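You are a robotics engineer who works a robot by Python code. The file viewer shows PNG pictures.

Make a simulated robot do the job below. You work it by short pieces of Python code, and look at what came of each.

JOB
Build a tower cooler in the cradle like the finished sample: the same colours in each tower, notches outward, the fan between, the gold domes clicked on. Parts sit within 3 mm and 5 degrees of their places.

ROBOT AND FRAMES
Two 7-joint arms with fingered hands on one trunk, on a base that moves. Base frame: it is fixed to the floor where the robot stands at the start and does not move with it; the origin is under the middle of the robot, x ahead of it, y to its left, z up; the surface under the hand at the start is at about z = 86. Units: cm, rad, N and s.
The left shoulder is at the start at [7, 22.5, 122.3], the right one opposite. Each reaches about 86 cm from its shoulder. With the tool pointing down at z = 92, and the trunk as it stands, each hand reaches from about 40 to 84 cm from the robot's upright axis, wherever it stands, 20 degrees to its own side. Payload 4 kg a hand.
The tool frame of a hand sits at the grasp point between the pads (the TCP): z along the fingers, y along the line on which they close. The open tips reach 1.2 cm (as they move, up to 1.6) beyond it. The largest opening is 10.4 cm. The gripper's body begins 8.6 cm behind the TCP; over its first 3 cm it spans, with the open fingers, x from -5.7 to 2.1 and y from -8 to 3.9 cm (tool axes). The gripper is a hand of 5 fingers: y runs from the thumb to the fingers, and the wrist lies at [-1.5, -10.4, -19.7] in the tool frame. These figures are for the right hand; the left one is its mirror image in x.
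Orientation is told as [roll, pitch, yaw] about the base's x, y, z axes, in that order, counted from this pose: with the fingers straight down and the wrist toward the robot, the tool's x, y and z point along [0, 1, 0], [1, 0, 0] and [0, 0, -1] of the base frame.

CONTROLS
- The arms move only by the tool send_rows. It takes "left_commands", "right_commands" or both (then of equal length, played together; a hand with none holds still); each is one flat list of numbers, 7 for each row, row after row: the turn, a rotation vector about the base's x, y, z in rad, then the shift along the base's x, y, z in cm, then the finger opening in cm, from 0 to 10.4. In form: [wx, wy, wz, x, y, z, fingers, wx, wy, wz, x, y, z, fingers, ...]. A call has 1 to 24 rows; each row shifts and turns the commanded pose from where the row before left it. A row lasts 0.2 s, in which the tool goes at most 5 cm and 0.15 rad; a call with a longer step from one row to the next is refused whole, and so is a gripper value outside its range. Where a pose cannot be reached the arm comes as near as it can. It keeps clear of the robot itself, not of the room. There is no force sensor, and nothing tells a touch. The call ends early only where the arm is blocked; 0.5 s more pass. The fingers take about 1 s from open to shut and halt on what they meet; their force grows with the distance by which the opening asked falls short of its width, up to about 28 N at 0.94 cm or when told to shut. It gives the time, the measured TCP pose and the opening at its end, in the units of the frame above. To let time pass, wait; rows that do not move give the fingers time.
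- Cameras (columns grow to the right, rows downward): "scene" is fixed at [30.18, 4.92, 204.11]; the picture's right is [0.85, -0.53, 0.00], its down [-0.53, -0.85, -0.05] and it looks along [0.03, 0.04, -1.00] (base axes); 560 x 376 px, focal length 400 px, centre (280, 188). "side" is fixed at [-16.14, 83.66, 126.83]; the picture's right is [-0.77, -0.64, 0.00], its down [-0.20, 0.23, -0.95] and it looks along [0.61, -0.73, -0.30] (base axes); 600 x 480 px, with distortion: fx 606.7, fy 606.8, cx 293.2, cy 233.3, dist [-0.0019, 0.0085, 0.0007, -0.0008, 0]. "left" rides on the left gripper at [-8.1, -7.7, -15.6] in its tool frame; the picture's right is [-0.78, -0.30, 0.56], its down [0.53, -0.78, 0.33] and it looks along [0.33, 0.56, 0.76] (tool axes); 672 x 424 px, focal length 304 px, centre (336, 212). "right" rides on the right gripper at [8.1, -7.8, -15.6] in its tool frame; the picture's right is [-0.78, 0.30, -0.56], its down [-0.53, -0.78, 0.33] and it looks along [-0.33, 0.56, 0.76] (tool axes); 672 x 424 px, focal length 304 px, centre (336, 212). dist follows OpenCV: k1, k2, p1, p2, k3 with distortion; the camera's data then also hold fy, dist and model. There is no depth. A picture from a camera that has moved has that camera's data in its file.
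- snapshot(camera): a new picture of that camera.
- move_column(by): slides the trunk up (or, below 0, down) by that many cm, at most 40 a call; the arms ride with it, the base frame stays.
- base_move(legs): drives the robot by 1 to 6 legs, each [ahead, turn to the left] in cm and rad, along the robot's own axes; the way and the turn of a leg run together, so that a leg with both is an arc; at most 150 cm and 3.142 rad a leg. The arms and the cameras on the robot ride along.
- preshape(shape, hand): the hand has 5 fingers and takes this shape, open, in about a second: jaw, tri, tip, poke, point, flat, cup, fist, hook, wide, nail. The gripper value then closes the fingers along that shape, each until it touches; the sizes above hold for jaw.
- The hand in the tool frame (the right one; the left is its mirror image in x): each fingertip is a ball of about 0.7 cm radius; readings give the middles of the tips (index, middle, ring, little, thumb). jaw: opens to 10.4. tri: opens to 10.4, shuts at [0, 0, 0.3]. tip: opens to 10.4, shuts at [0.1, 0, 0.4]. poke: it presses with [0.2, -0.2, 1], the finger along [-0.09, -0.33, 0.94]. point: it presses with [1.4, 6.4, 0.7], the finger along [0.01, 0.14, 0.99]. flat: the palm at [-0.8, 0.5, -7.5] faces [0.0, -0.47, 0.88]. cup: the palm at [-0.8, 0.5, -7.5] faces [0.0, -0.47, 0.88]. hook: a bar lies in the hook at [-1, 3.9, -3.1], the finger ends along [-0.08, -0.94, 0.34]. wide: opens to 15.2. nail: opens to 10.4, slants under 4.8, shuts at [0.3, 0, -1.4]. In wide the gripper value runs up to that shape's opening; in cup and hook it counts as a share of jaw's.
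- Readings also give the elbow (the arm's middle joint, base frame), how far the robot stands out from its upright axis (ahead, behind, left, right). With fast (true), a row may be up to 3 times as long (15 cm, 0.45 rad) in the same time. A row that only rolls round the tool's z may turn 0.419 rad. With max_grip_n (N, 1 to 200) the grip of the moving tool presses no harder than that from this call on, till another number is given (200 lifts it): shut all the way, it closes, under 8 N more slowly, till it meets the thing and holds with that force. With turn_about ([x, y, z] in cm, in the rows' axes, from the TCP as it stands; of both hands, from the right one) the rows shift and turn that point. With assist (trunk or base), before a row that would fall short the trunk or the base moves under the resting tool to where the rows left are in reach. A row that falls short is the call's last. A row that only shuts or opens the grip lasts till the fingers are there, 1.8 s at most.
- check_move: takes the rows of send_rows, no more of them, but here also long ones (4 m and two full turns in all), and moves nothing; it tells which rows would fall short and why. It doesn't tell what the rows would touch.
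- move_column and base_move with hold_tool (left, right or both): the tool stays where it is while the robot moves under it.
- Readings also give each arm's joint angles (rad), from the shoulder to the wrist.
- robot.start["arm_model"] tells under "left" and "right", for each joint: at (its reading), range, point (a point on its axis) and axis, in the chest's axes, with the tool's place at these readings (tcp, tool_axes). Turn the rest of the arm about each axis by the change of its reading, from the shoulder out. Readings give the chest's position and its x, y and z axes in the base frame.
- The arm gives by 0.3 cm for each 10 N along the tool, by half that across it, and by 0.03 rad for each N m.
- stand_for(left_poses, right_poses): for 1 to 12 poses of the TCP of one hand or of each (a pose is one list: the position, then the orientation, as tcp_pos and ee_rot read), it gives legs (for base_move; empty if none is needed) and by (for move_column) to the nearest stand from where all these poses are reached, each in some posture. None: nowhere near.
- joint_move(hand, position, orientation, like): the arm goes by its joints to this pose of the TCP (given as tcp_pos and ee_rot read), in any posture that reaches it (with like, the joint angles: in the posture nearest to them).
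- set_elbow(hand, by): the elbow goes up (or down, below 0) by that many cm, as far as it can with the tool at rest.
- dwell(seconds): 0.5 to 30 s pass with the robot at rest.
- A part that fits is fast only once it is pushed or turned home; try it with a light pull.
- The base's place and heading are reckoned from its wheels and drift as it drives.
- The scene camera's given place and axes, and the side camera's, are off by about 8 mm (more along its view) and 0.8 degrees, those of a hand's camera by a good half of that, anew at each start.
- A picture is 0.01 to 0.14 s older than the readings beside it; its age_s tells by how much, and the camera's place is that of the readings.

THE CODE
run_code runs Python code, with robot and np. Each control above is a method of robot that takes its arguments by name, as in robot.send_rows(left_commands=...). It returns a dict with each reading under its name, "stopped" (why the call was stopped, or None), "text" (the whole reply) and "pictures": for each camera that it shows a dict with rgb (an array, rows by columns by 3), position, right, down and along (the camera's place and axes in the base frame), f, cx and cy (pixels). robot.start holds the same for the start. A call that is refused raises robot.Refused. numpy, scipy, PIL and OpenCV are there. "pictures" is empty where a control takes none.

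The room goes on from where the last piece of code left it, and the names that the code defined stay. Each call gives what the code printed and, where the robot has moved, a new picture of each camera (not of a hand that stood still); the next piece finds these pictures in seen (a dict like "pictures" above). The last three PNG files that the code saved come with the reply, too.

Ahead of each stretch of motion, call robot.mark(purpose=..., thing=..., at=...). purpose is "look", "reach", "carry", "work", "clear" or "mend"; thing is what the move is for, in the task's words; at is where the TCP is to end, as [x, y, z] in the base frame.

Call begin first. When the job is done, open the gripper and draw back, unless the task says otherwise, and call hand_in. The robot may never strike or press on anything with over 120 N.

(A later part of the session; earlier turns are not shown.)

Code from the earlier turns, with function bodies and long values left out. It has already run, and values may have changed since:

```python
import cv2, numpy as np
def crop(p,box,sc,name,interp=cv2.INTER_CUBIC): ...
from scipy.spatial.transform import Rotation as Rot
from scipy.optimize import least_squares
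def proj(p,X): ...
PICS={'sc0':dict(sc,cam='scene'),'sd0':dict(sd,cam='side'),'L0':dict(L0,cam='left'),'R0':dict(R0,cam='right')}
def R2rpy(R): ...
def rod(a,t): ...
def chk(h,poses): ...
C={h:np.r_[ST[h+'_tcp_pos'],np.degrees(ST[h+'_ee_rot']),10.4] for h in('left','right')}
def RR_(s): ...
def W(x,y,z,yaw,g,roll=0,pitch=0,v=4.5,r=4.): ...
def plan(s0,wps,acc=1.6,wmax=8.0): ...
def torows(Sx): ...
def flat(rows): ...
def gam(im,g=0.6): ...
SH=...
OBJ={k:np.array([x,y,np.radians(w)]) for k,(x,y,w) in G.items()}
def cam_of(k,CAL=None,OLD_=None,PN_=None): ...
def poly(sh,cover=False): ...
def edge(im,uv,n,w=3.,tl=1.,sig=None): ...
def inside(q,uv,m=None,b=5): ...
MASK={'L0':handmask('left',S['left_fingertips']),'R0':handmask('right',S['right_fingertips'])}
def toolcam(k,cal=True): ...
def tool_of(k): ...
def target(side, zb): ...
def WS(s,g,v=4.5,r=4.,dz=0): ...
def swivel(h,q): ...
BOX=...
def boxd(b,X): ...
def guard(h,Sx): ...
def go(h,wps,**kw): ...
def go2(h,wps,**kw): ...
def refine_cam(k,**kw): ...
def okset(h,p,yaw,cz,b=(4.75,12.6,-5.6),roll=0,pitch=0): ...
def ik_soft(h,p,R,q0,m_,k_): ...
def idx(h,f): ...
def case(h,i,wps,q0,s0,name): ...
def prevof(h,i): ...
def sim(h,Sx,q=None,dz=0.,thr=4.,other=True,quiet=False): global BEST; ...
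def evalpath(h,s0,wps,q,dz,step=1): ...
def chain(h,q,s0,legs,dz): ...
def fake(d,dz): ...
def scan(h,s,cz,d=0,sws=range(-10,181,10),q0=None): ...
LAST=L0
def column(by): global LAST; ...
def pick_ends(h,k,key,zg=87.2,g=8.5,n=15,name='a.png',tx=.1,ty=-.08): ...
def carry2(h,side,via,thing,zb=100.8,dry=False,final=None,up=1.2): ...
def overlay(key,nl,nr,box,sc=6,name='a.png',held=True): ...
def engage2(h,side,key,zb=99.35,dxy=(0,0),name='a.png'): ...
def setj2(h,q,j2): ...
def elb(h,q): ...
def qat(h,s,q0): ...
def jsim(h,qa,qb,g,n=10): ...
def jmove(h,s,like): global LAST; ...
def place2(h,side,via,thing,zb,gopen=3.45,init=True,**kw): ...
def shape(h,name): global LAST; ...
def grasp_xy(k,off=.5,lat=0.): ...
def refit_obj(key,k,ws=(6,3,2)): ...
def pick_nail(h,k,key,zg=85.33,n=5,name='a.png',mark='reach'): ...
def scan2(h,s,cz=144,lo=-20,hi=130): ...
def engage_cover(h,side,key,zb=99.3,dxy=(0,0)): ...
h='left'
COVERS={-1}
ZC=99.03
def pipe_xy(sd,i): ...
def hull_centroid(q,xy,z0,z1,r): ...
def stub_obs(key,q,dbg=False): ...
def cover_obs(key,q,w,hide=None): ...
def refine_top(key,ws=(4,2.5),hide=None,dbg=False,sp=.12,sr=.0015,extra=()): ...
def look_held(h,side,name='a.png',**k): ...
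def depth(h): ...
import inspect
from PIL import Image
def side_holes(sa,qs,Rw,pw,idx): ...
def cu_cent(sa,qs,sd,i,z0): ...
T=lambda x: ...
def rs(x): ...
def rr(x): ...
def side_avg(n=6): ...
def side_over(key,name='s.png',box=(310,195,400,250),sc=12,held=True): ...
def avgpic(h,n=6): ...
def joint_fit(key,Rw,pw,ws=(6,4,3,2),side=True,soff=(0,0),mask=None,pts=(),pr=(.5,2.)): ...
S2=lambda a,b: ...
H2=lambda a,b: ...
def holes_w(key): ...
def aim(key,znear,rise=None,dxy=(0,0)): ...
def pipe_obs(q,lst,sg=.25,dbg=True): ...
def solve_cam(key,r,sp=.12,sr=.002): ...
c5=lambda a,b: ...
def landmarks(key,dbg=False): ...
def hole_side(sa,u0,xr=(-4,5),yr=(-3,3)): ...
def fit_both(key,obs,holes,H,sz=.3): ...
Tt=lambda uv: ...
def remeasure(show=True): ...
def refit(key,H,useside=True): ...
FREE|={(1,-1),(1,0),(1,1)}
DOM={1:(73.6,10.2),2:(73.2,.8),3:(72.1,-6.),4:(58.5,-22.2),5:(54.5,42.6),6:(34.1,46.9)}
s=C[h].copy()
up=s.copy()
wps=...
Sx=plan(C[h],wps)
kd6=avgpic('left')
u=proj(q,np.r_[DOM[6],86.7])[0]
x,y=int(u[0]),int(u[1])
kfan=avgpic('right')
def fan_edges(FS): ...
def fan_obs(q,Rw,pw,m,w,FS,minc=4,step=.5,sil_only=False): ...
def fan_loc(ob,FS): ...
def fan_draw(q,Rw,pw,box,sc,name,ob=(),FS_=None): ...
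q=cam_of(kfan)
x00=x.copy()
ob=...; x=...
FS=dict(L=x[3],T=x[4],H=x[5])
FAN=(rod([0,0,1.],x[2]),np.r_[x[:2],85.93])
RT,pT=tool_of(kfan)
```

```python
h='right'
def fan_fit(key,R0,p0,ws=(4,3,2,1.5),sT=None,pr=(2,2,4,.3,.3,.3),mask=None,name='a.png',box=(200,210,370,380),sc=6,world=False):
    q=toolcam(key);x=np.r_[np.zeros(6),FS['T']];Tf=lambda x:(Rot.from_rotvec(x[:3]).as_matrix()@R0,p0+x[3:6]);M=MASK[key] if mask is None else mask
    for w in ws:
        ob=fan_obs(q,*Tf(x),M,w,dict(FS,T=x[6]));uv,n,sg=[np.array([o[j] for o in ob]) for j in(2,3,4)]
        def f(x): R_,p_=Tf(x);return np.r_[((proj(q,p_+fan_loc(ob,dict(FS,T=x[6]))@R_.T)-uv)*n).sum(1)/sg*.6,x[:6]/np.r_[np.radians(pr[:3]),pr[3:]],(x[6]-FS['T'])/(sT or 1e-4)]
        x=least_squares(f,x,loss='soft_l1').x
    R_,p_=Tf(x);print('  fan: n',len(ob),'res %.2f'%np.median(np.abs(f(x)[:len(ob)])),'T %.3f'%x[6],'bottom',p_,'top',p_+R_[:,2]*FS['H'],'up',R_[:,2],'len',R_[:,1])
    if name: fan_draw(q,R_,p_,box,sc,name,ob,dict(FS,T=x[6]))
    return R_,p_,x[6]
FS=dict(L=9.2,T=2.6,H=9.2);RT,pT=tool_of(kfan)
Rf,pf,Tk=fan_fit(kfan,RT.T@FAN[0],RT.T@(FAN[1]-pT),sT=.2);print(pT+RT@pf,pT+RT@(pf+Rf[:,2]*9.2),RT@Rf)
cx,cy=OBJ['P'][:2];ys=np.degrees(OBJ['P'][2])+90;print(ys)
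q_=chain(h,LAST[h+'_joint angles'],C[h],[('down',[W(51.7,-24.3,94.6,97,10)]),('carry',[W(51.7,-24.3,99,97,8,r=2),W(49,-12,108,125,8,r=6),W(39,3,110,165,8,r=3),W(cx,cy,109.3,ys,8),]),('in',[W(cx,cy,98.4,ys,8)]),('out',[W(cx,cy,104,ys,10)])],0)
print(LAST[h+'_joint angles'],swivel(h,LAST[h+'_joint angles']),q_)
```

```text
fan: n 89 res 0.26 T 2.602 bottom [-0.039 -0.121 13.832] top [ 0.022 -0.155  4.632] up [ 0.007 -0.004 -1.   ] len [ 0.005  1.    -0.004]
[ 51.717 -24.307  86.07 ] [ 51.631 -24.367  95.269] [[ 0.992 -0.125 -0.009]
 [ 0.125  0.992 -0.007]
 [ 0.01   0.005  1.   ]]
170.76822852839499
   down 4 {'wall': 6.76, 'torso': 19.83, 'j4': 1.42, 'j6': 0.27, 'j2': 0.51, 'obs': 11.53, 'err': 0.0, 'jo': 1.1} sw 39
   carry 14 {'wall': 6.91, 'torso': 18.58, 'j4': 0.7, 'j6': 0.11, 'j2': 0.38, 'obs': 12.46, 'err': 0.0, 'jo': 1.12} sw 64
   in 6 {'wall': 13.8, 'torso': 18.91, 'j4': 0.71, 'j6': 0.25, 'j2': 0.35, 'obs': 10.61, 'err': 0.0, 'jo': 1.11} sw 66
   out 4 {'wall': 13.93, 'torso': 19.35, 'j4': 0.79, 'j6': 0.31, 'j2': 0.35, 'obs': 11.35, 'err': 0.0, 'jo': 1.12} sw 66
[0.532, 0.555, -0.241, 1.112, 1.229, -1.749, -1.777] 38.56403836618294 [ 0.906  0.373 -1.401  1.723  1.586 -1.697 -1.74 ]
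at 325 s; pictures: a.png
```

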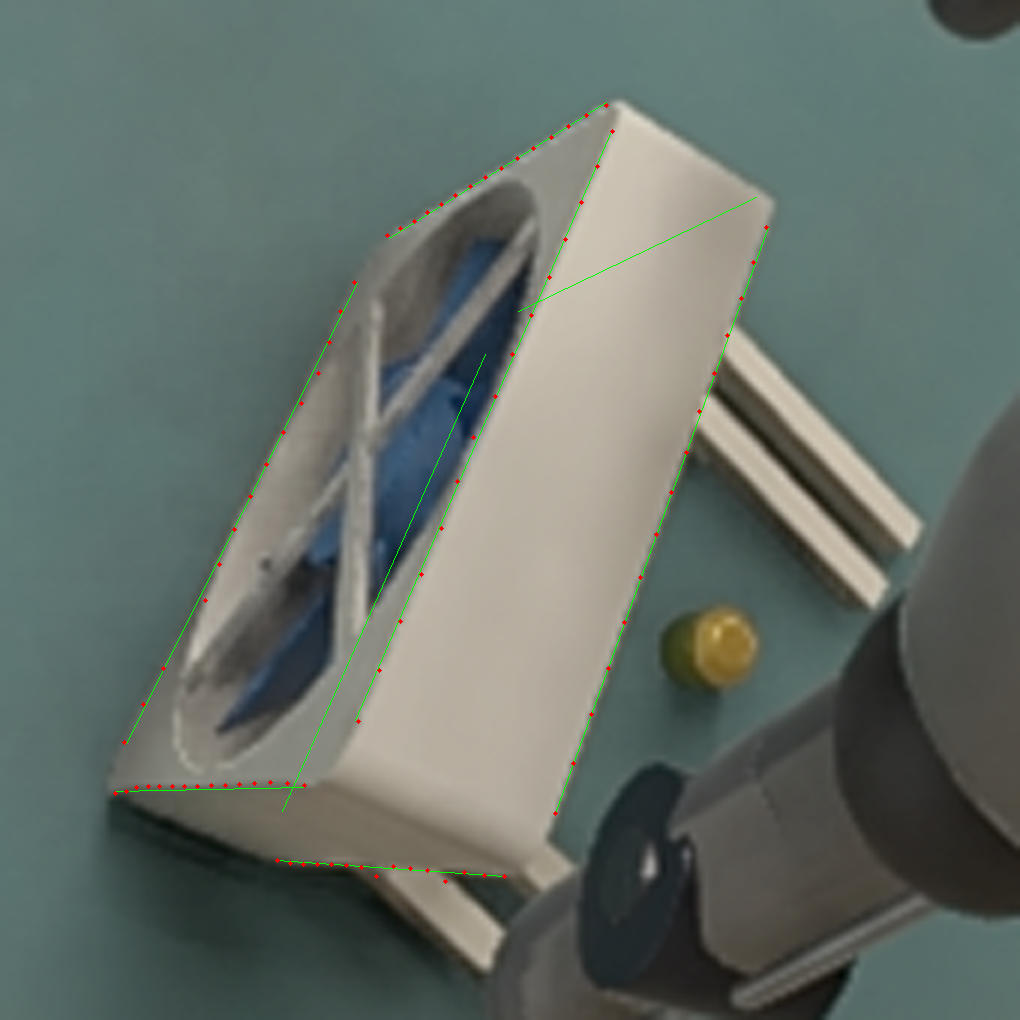

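```python
robot.mark(purpose='reach',thing='fan',at=[51.65,-24.4,94.6])
r=shape(h,'tip')
kf2=avgpic(h,3);RT2,pT2=tool_of(kf2);Rf2,pf2,_=fan_fit(kf2,Rf,pf,name=None)
tp=np.array(LAST[h+'_fingertips'])[[0,4]];top=pf2+Rf2[:,2]*9.2;print(tp,top)
s=C[h].copy();s[:3]+=RT2@[top[0]-.05,top[1]-(tp[0,1]+tp[1,1])/2,0];s[2]-=5.35;s[5]+=.1;print(s)
go2(h,[WS(s,10.4,v=2.,dz=1.8,r=.5),WS(s,10.4,v=1.)],tail=7.8,n=15,acc=1.)
print(LAST[h+'_fingertips'])
kf3=avgpic(h,3);Rf3,pf3,_=fan_fit(kf3,Rf2,pf2-[top[0]-.05,top[1],5.35],ws=(6,4,3,2,1.5),box=(190,170,400,400),sc=5)
```

```text
t 326.0 stop None right tcp [51.61, -24.4, 100.0] [-0.11 -0.11 97.  ] w 9.63 elbow [23.78, -29.15, 120.96] wall 17.2 chest 144.02 err [-0.02 -0.07  0.  ]
  tips [[0.09, 5.83, 0.18], [-0.9, -0.26, -4.23], [-2.51, -0.72, -5.57], [-3.6, -0.8, -6.24], [0.07, -5.97, 0.13]]
  fan: n 89 res 0.28 T 2.600 bottom [-0.058 -0.124 13.827] top [ 0.012 -0.145  4.627] up [ 0.008 -0.002 -1.   ] len [ 0.004  1.    -0.002]
[[ 0.09  5.83  0.18]
 [ 0.07 -5.97  0.13]] [ 0.012 -0.145  4.627]
[ 51.68  -24.404  94.65    0.      0.     97.1    10.4  ]
 t 330.8 stop None right tcp [51.65, -24.4, 94.58] [-0.11 -0.11 97.  ] w 8.74 elbow [24.85, -27.86, 119.94] wall 18.6 chest 144.02 err [-0.03  0.   -0.07]
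[[0.05, 4.91, 0.37], [-0.82, -0.4, -5.22], [-2.53, -0.69, -5.95], [-3.57, -0.72, -6.41], [0.04, -5.28, 0.28]]
  fan: n 73 res 0.33 T 2.600 bottom [ 0.081 -0.109  8.559] top [ 0.046 -0.139 -0.641] up [-0.004 -0.003 -1.   ] len [ 0.006  1.    -0.003]
at 331 s; pictures: scene, right, side, a.png
```

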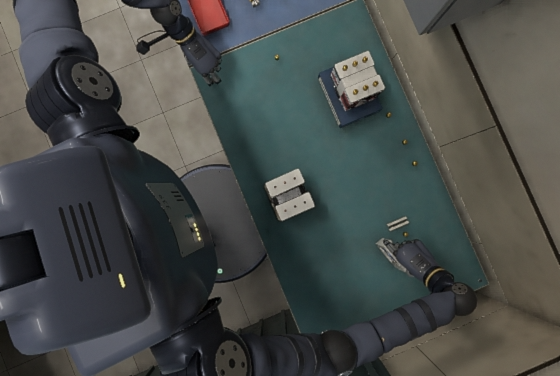

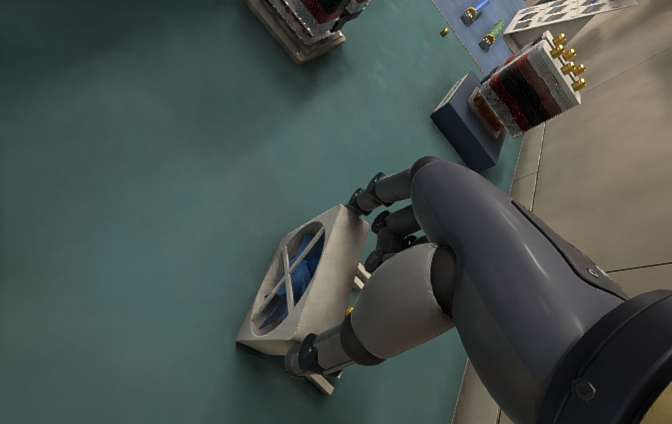

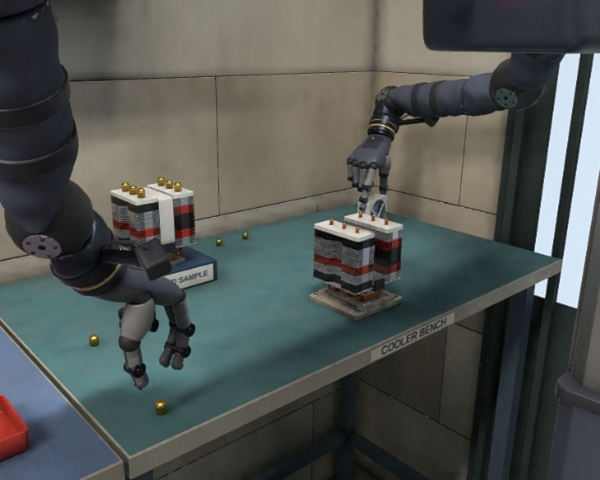

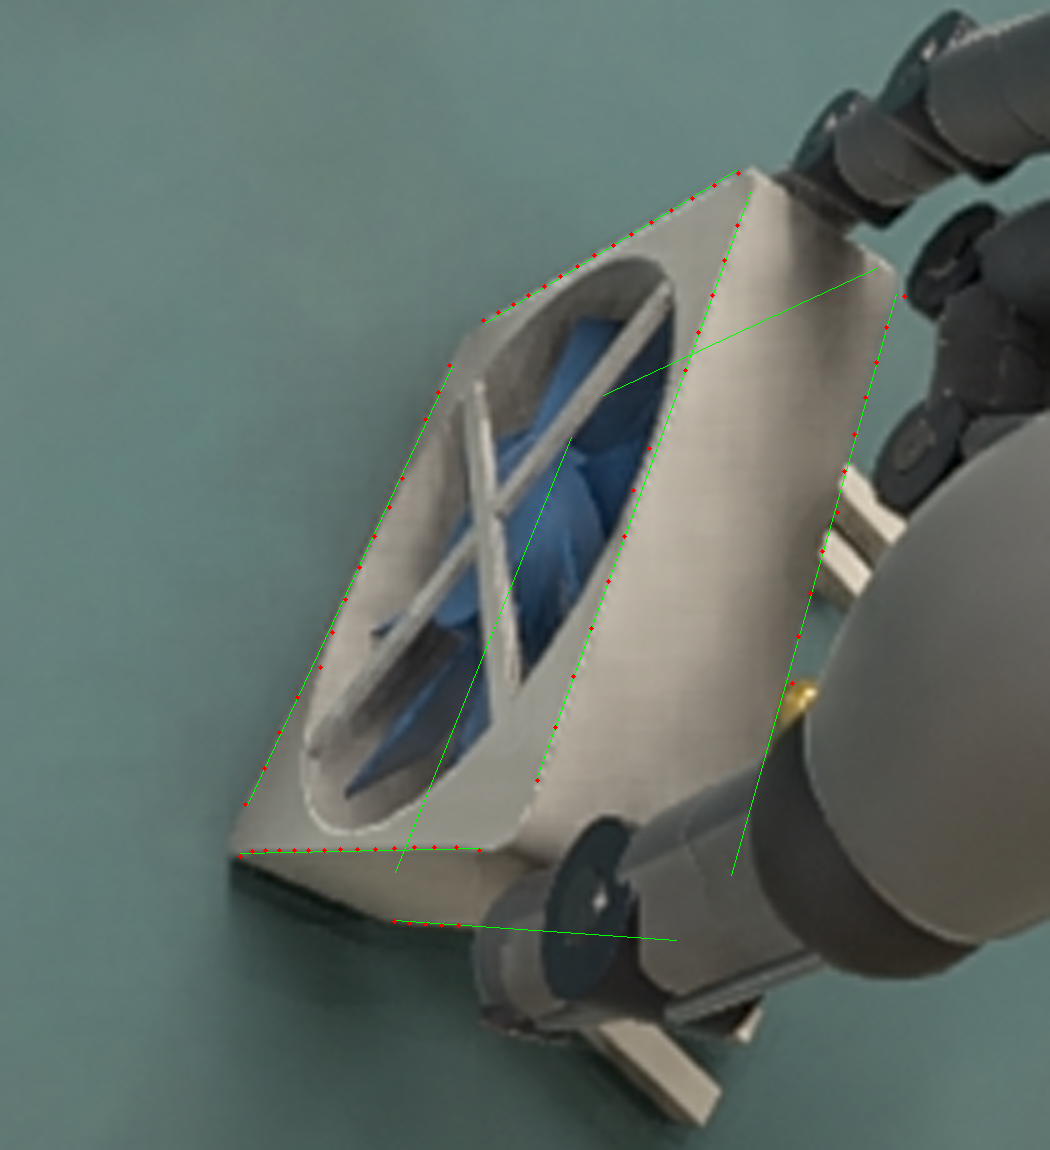

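```python
g=C[h][6];robot.mark(purpose='carry',thing='fan',at=[float(cx),float(cy),98.2])
s=C[h].copy();s[2]+=3
go(h,[WS(s,g,v=1.3)],acc=.7);BOXfan=BOX.pop('fan');print(LAST[h+'_fingertips'])
kf4=avgpic(h,3);Rf4,pf4,_=fan_fit(kf4,Rf3,pf3,ws=(4,3,2,1.5),box=(190,170,400,400),sc=4)
wps=[W(51.,-21,103,103,g,v=3,r=3),W(47,-9,109.5,130,g,v=3.5,r=5),W(38.5,3.2,110.4,166,g,v=3,r=2.5),W(cx,cy,109.9,ys,g,v=1.5,r=.7),W(cx,cy,108.2,ys,g,v=.9)]
Sx=plan(C[h],wps,acc=.8,wmax=7);sim(h,Sx);print(evalpath(h,C[h],wps,LAST[h+'_joint angles'],0)[1]);print(Sx[:,[0,1,2,5]].round(1))
def fan_clear(Sx,Rf,pf):
    L_=np.array([(a,b,0) for a in(-1.3,1.3) for b in np.linspace(-4.6,4.6,9)]);pp=np.array([np.r_[pipe_xy(sd,i),100.08] for sd in(-1,1) for i in(-1,0,1)]);out=[]
    for a,b in zip(Sx,Sx[1:]):
        m=9
        for t in(.25,.5,.75,1):
            s=a+(b-a)*t;X=s[:3]+(pf+L_@Rf.T)@RR_(s).T;D=X[:,None]-pp;D[...,2]=np.maximum(D[...,2],0);m=min(m,np.linalg.norm(D,axis=2).min()-.3,boxd(BOX['plates'],X).min())
        out.append(round(m,1))
    print(out)
fan_clear(Sx,Rf4,pf4)
```

```text
{('fan', 'hand'): (-0.8, 1)}
Traceback (most recent call last):
  File "code191", line 3, in <module>
    go(h,[WS(s,g,v=1.3)],acc=.7);BOXfan=BOX.pop('fan');print(LAST[h+'_fingertips'])
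    ~~^^^^^^^^^^^^^^^^^^^^^^^^^^
  File "code55", line 26, in go
    guard(h,plan(C[h],wps,**{k:kw[k] for k in('acc','wmax') if k in kw}));return _go(h,wps,**kw)
    ~~~~~^^^^^^^^^^^^^^^^^^^^^^^^^^^^^^^^^^^^^^^^^^^^^^^^^^^^^^^^^^^^^^^^
  File "code55", line 23, in guard
    if bad and GUARD[0]: print(bad);raise RuntimeError('clearance')
                                    ^^^^^^^^^^^^^^^^^^^^^^^^^^^^^^^
RuntimeError: clearance
at 331 s; pictures: none, as the robot has not moved
```

```python
BOXfan=BOX.pop('fan')
go(h,[WS(s,g,v=1.3)],acc=.7);print(LAST[h+'_fingertips'])
kf4=avgpic(h,3);Rf4,pf4,_=fan_fit(kf4,Rf3,pf3,ws=(4,3,2,1.5),box=(190,170,400,400),sc=4)
wps=[W(51.,-21,103,103,g,v=3,r=3),W(47,-9,109.5,130,g,v=3.5,r=5),W(38.5,3.2,110.4,166,g,v=3,r=2.5),W(cx,cy,109.9,ys,g,v=1.5,r=.7),W(cx,cy,108.2,ys,g,v=.9)]
Sx=plan(C[h],wps,acc=.8,wmax=7);sim(h,Sx);print(evalpath(h,C[h],wps,LAST[h+'_joint angles'],0)[1]);print(Sx[:,[0,1,2,5]].round(1))
def fan_clear(Sx,Rf,pf):
    L_=np.array([(a,b,0) for a in(-1.3,1.3) for b in np.linspace(-4.6,4.6,9)]);pp=np.array([np.r_[pipe_xy(sd,i),100.08] for sd in(-1,1) for i in(-1,0,1)]);out=[]
    for a,b in zip(Sx,Sx[1:]):
        m=9
        for t in(.25,.5,.75,1):
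            s=a+(b-a)*t;X=s[:3]+(pf+L_@Rf.T)@RR_(s).T;D=X[:,None]-pp;D[...,2]=np.maximum(D[...,2],0);m=min(m,np.linalg.norm(D,axis=2).min()-.3,boxd(BOX['plates'],X).min())
        out.append(round(float(m),1))
    print(out)
fan_clear(Sx,Rf4,pf4)
```

```text
t 332.1 stop None right tcp [51.68, -24.51, 97.71] [-0.11 -0.11 97.  ] w 8.73 elbow [23.89, -28.19, 120.46] wall 18.1 chest 144.02 err [-0.   -0.11  0.06]
[[0.13, 4.84, 0.32], [-0.92, -0.31, -5.91], [-2.5, -0.43, -6.5], [-3.72, -0.51, -7.05], [0.05, -5.34, 0.28]]
  fan: n 73 res 0.23 T 2.600 bottom [ 0.141 -0.14   8.596] top [ 0.046 -0.109 -0.603] up [-0.01   0.003 -1.   ] len [0.003 1.    0.003]
  sim right 21 rows ikerr 0.001 sw 67 elbow [ 35. -24. 127.] q2 0.38 near limits {6: 0.13} {}
{'wall': 6.34, 'torso': 18.5, 'j4': 0.7, 'j6': 0.13, 'j2': 0.39, 'obs': 20.2, 'err': 0.0, 'jo': 1.17}
[[ 51.7 -24.4  97.7  97.1]
 [ 51.6 -24.1  98.1  97.6]
 [ 51.5 -23.4  99.2  98.8]
 [ 51.3 -22.3 100.9 100.8]
 [ 50.8 -20.4 103.1 104.4]
 [ 50.  -18.  104.6 109.7]
 [ 49.2 -15.7 105.9 115. ]
 [ 48.4 -13.3 107.2 120.4]
 [ 47.6 -11.  108.4 125.7]
 [ 46.7  -8.9 109.2 130.8]
 [ 45.7  -7.1 109.6 135.6]
 [ 44.6  -5.5 109.8 140.2]
 [ 43.5  -4.  109.9 144.8]
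 [ 42.4  -2.4 110.  149.4]
 [ 41.3  -0.9 110.1 154. ]
 [ 40.2   0.7 110.2 158.6]
 [ 39.2   2.2 110.3 163.1]
 [ 37.9   3.6 110.3 166.8]
 [ 36.6   4.6 110.1 169. ]
 [ 35.6   5.4 109.7 170.6]
 [ 35.5   5.4 108.7 170.8]
 [ 35.5   5.4 108.2 170.8]]
[9.0, 9.0, 9.0, 9.0, 9.0, 9.0, 9.0, 8.5, 6.6, 4.8, 3.3, 2.3, 1.8, 1.1, 1.4, 1.4, 1.4, 1.5, 1.7, 1.0, 0.5]
at 332 s; pictures: scene, right, side, a.png
```

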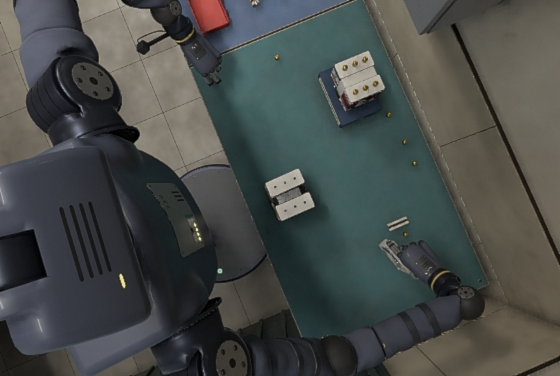

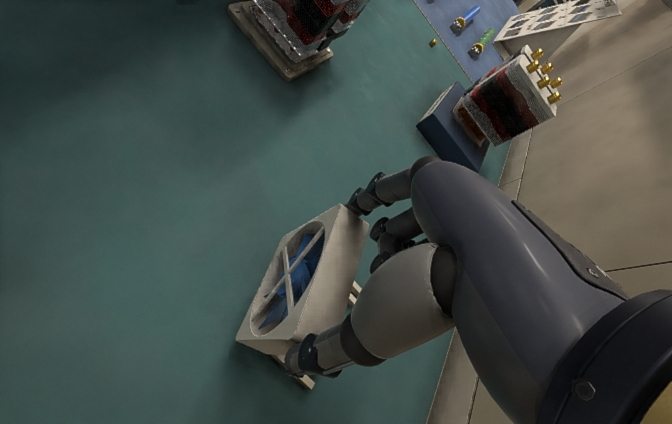

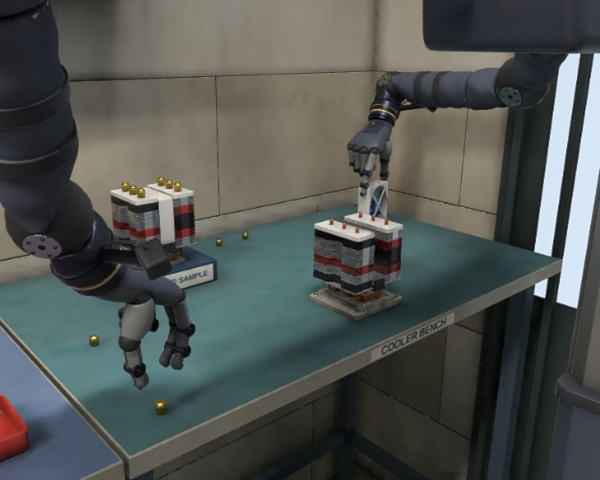

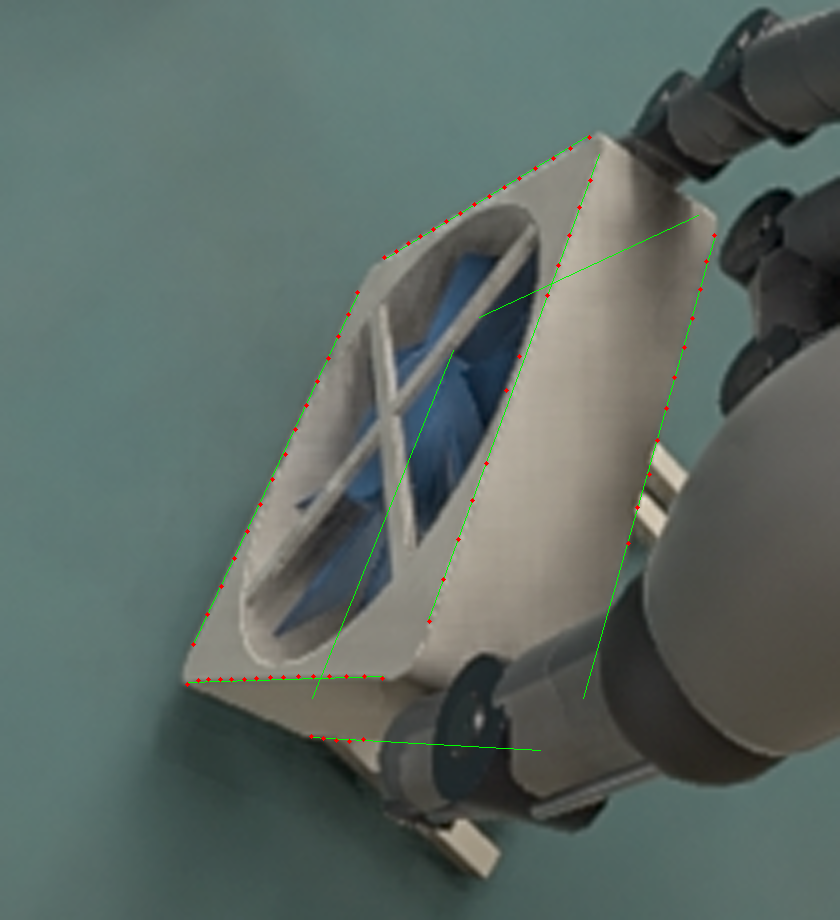

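```python
off=RR_(np.r_[0,0,0,0,0,ys])@pf4;tx,ty=cx-off[0],cy-off[1]
wps=[W(51.,-21,103.5,103,g,v=3,r=3),W(47,-9,110.3,130,g,v=3.5,r=5),W(38.5,3.2,111,166,g,v=3,r=2.5),W(tx,ty,110.1,ys,g,v=1.5,r=.7),W(tx,ty,108.25,ys,g,v=.9)]
Sx=plan(C[h],wps,acc=.8,wmax=7);fan_clear(Sx,Rf4,pf4);print(len(Sx));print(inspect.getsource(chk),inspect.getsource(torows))
print(robot.check_move(right_commands=flat(torows(Sx)))['text'])
```

```text
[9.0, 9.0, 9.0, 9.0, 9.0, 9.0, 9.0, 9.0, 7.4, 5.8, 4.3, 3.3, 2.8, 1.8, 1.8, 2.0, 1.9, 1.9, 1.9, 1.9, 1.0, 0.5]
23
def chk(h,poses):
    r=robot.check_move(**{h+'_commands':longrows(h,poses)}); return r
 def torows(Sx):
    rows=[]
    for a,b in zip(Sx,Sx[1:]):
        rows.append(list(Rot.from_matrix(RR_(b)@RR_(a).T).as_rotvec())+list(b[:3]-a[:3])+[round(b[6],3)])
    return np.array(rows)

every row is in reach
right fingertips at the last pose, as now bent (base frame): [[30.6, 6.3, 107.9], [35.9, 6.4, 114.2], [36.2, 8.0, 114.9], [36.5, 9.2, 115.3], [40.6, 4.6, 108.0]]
at 332 s; pictures: scene, side
```

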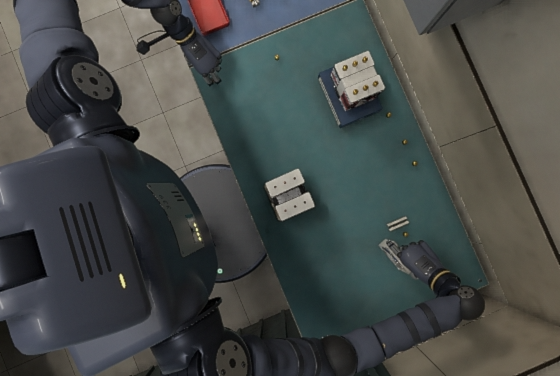

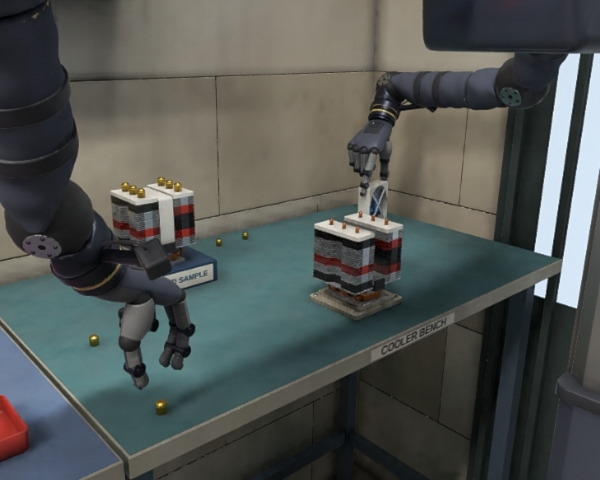

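```python
go(h,wps,acc=.8,wmax=7);print(LAST[h+'_fingertips'],LAST[h+'_joint angles'])
kf5=avgpic(h,4);crop(gam(PICS[kf5]['rgb'],.75),(150,170,400,400),4,'b.png');crop(gam(PICS['s'+kf5]['rgb'],.75),(300,140,415,260),8,'s.png')
Rf5,pf5,_=fan_fit(kf5,Rf4,pf4,ws=(3,2,1.5),box=(190,170,400,400),sc=5)
```

```text
t 336.8 stop None right tcp [35.37, 5.71, 108.32] [ -0.11  -0.17 170.68] w 8.72 elbow [34.03, -23.22, 126.21] wall 24.6 chest 143.98 err [-0.05  0.13  0.07]
[[0.13, 4.84, 0.32], [-0.92, -0.31, -5.91], [-2.5, -0.43, -6.5], [-3.72, -0.51, -7.05], [0.05, -5.34, 0.28]] [0.953, 0.38, -1.353, 1.799, 1.658, -1.747, -1.658]
  fan: n 69 res 0.15 T 2.600 bottom [ 0.128 -0.105  8.747] top [-0.09  -0.102 -0.45 ] up [-0.024  0.    -1.   ] len [0.005 1.    0.   ]
at 337 s; pictures: scene, right, side, b.png, s.png, a.png
```

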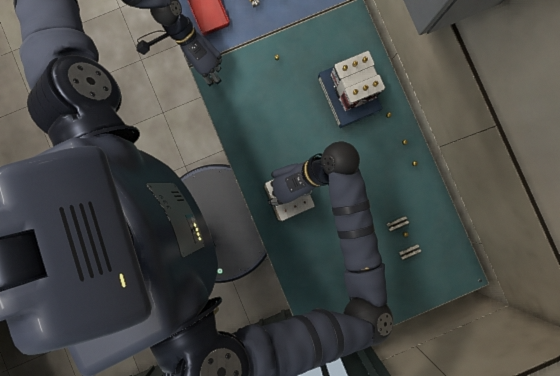

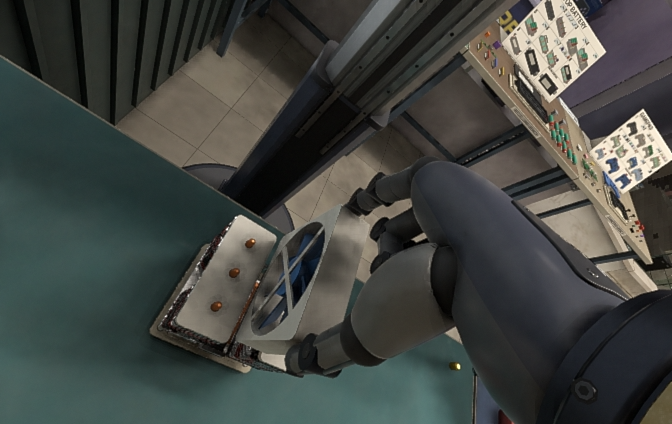

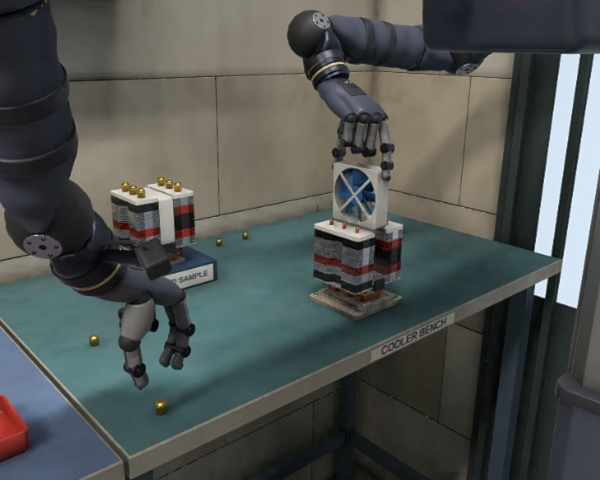

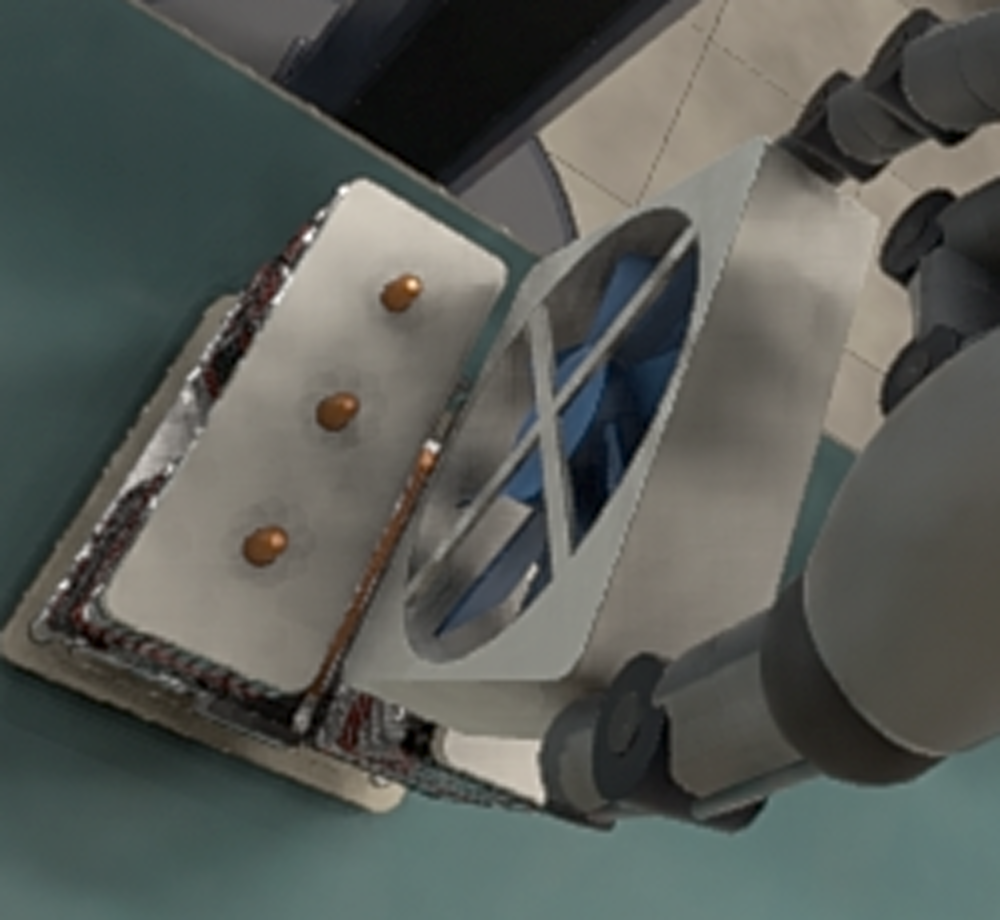

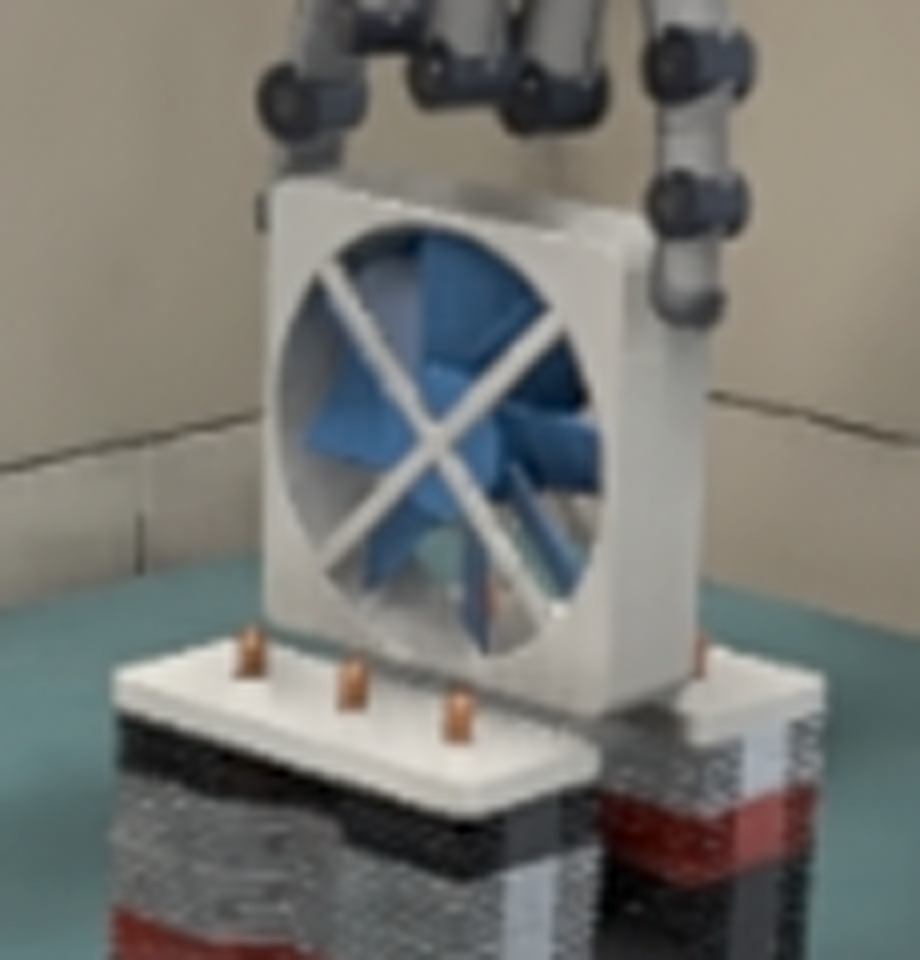

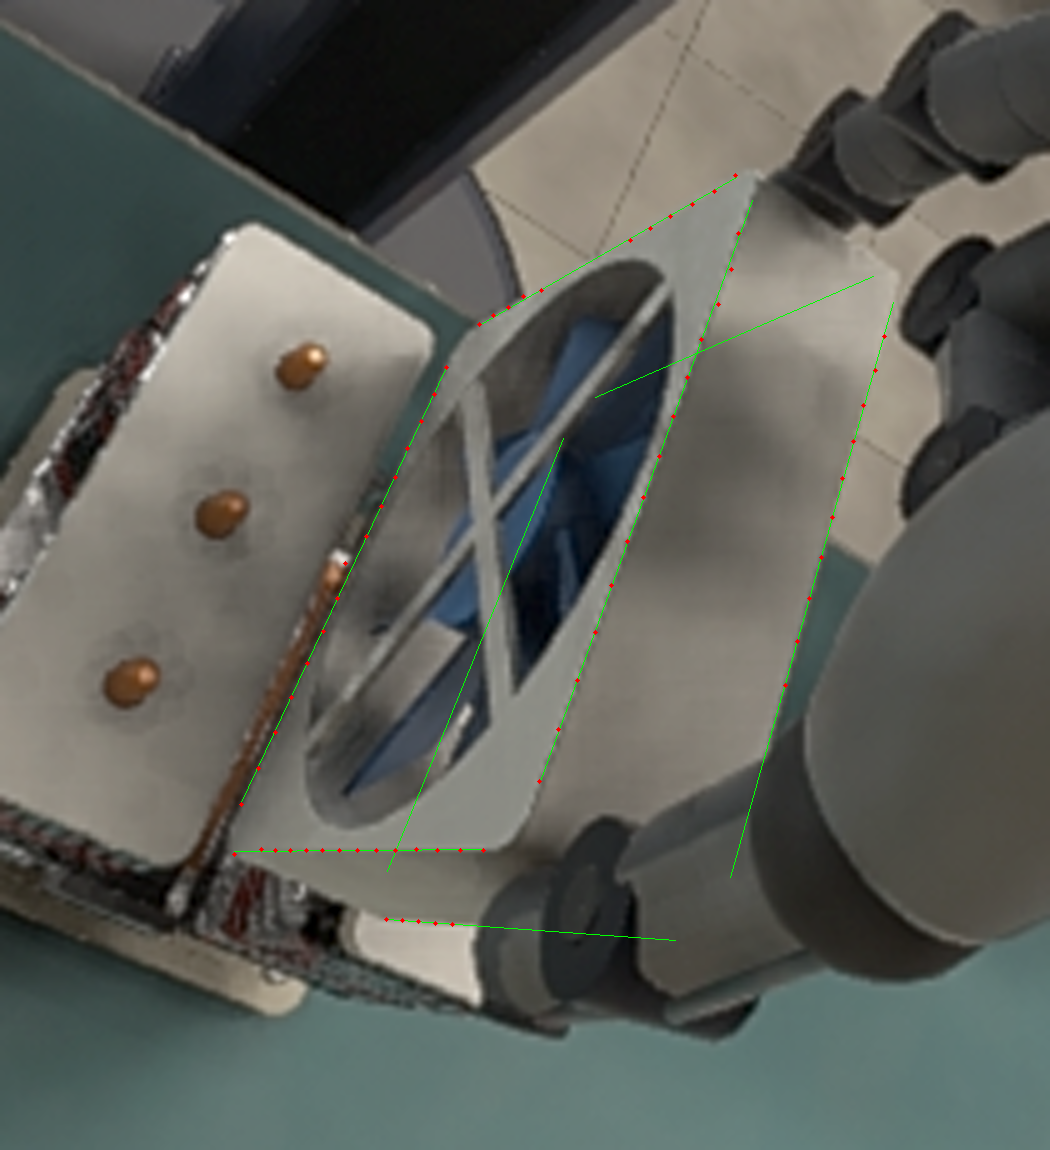

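```python
def fan_mask(key,R_,p_,d=5):
    q=toolcam(key);L_=np.array([(a,b,c) for a in(-1.3,1.3) for b in(-4.6,4.6) for c in(0,9.2)]);m=np.zeros((424,672),np.uint8)
    cv2.fillConvexPoly(m,cv2.convexHull(proj(q,p_+L_@R_.T).astype(np.float32)).astype(np.int32),1);return cv2.dilate(m,np.ones((d,d),np.uint8))
def fan_off(key,R_,p_):
    RT,pT=tool_of(key);Rw,pw=RT@R_,pT+RT@p_;o=OBJ['P'];Rc=rod([0,0,1.],o[2]);c0=np.r_[o[:2],0]
    b=(pw-c0)@Rc;t=(pw+Rw[:,2]*9.2-c0)@Rc;ln=Rw[:,1]@Rc;ln=ln*np.sign(ln[1])
    print('  fan in cooler frame (across, along, z): bottom',b.round(3),'top',t.round(3),'yaw err %.2f'%np.degrees(-np.arctan2(ln[0],ln[1])));return Rw,pw,b,t,-np.arctan2(ln[0],ln[1])
F0=set(FREE);FREE.clear();FREE|={(-1,i) for i in(-1,0,1)};COVERS.discard(1)
refine_top(kf5,hide=fan_mask(kf5,Rf5,pf5),dbg=True)
FREE|=F0;COVERS.add(1)
fan_off(kf5,Rf5,pf5);fan_off(kf5,Rf4,pf4)
q=cam_of(kf5);Rw,pw,*_=fan_off(kf5,Rf5,pf5)
im,Tt=fan_draw(q,Rw,pw,(160,200,320,385),6,None)
for sd in(-1,1):
    Rt,pt=target(sd,ZC);P_=poly(SH,True);cv2.polylines(im,[Tt(proj(q,pt+np.c_[P_,np.zeros(4)]@Rt.T))],True,(255,0,255),1)
Image.fromarray(im).save('a.png')
qs=cam_of('s'+kf5);im,Tt=fan_draw(qs,Rw,pw,(305,150,410,250),10,None)
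for sd in(-1,1):
    Rt,pt=target(sd,ZC);P_=poly(SH,True);cv2.polylines(im,[Tt(proj(qs,pt+np.c_[P_,np.zeros(4)]@Rt.T))],True,(255,0,255),1)
Image.fromarray(im).save('s.png')
```

```text
-1 -1 [-0.06 -0.11] 1.12
-1 0 [-0.21 -0.04] 1.14
-1 1 [-0.06  0.18] 1.06
  top: stubs 3 edges 21 res [ 0.1  0.1  0.2  0.   0.1 -0.2] 0.27 PN [-0.02  0.03  0.  ] [-0.15 -0.04 -0.02] tool-cmd [-0.14  0.14 -0.02]
  fan in cooler frame (across, along, z): bottom [ 0.163  0.209 99.478] top [  0.345   0.196 108.676] yaw err 0.17
  fan in cooler frame (across, along, z): bottom [ 0.149  0.174 99.629] top [  0.208   0.188 108.829] yaw err 0.09
  fan in cooler frame (across, along, z): bottom [ 0.163  0.209 99.478] top [  0.345   0.196 108.676] yaw err 0.17
at 337 s; pictures: a.png, s.png
```

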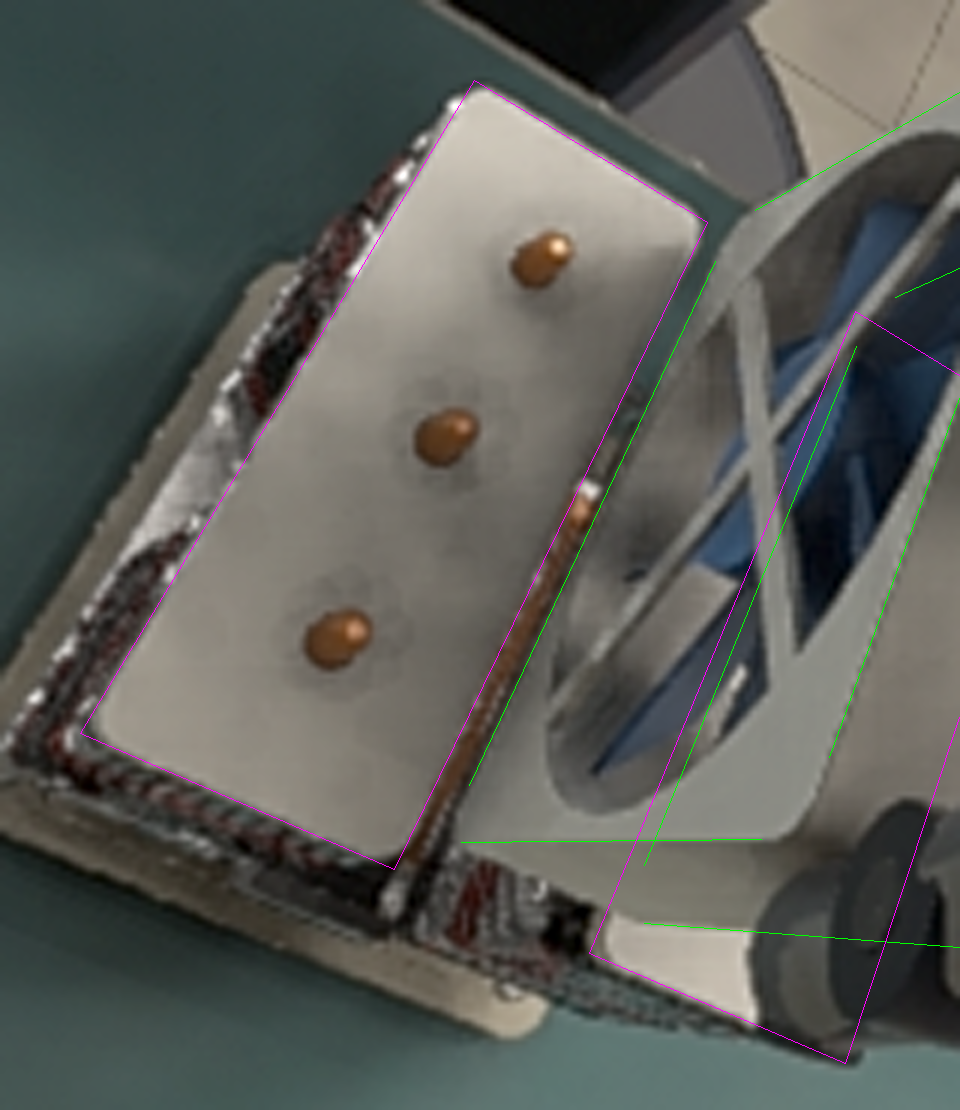

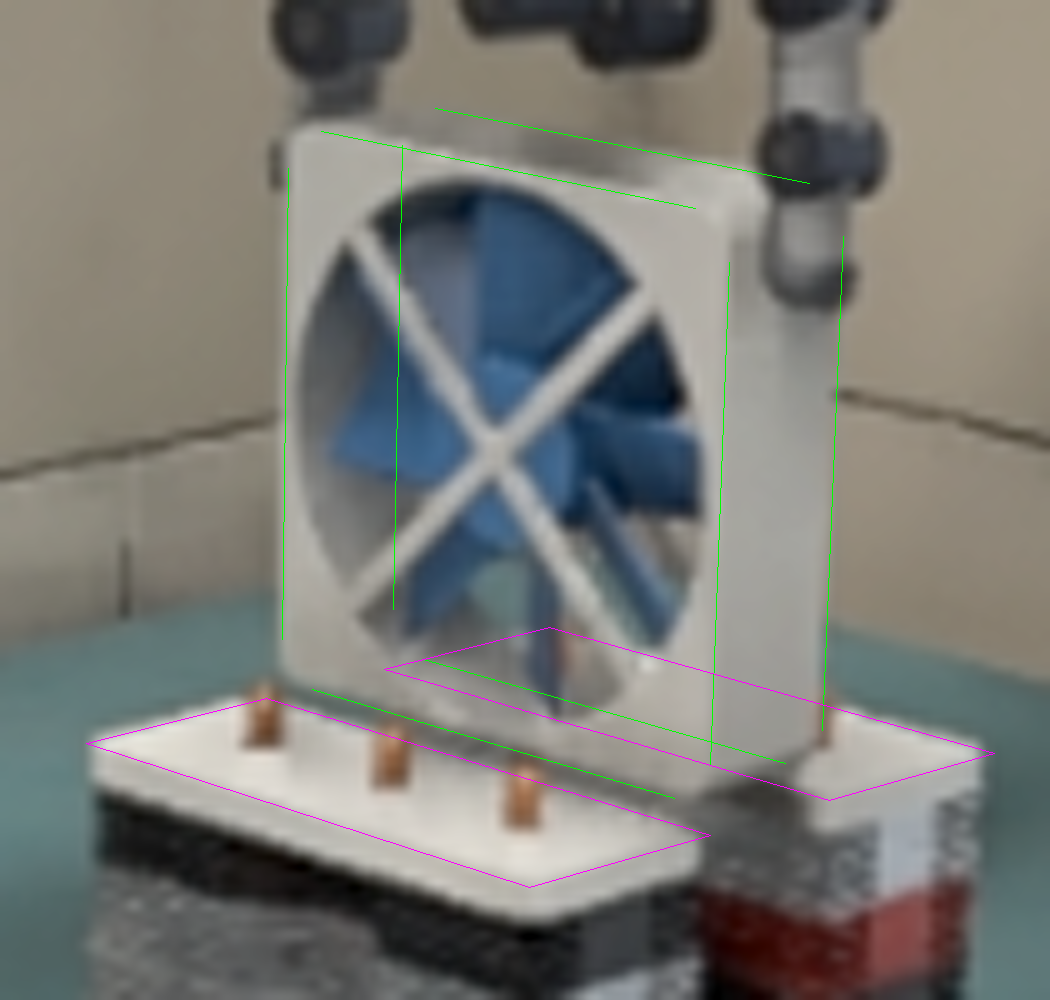

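```python
Rc=rod([0,0,1.],OBJ['P'][2]);Rw,pw,b,t,dy=fan_off(kf5,Rf5,pf5);RT,pT=tool_of(kf5)
Rd=Rot.from_rotvec(Rc[:,1]*-np.radians(.65)).as_matrix();Rd=rod([0,0,1.],-dy*.7)@Rd;print('top after',((Rd@Rw)[:,2]*9.2)@Rc)
dp=pw-Rc@[.155,.18,0]+Rd@(pT-pw)-pT;s=C[h].copy();s[:3]+=dp;s[3:6]=np.degrees(R2rpy(Rd@RR_(C[h])));s[5]=C[h][5]+(s[5]-C[h][5]+180)%360-180;print(s)
go(h,[WS(s,g,v=.3,dz=-.12,r=.05),WS(s,g,v=.4,dz=-1.45)],acc=.5)
def fan_look(R_,p_):
    key=avgpic(h,3);R2,p2,_=fan_fit(key,R_,p_,ws=(3,2,1.5),box=(160,170,400,400),sc=4)
    F0=set(FREE);FREE.clear();FREE.update({(-1,i) for i in(-1,0,1)});COVERS.discard(1)
    refine_top(key,hide=fan_mask(key,R2,p2));FREE.update(F0);COVERS.add(1);fan_off(key,R2,p2);crop(gam(PICS['s'+key]['rgb'],.75),(300,150,415,320),6,'s.png');return key,R2,p2
kf6,Rf6,pf6=fan_look(Rf5,pf5)
```

```text
fan in cooler frame (across, along, z): bottom [ 0.163  0.209 99.478] top [  0.345   0.196 108.676] yaw err 0.17
top after [ 0.078 -0.014  9.2  ]
[ 35.553   5.303 108.251  -0.65    0.    170.651   7.8  ]
 t 338.1 stop None right tcp [35.47, 5.3, 106.7] [ -0.63  -0.11 170.8 ] w 8.72 elbow [33.65, -23.86, 125.69] wall 23.9 chest 143.98 err [-0.08 -0.   -0.1 ]
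  fan: n 65 res 0.24 T 2.600 bottom [ 0.141 -0.136  8.754] top [-0.095 -0.094 -0.443] up [-0.026  0.005 -1.   ] len [0.005 1.    0.004]
  top: stubs 3 edges 6 res [-0.1  0.1  0.1 -0.1  0.1 -0.1] 0.21 PN [ 0.02  0.03 -0.  ] [-0.17  0.09  0.08] tool-cmd [-0.19  0.07 -0.14]
  fan in cooler frame (across, along, z): bottom [-0.11   0.02  97.908] top [  0.015   0.061 107.107] yaw err 0.23
at 338 s; pictures: scene, right, side, a.png, s.png
```

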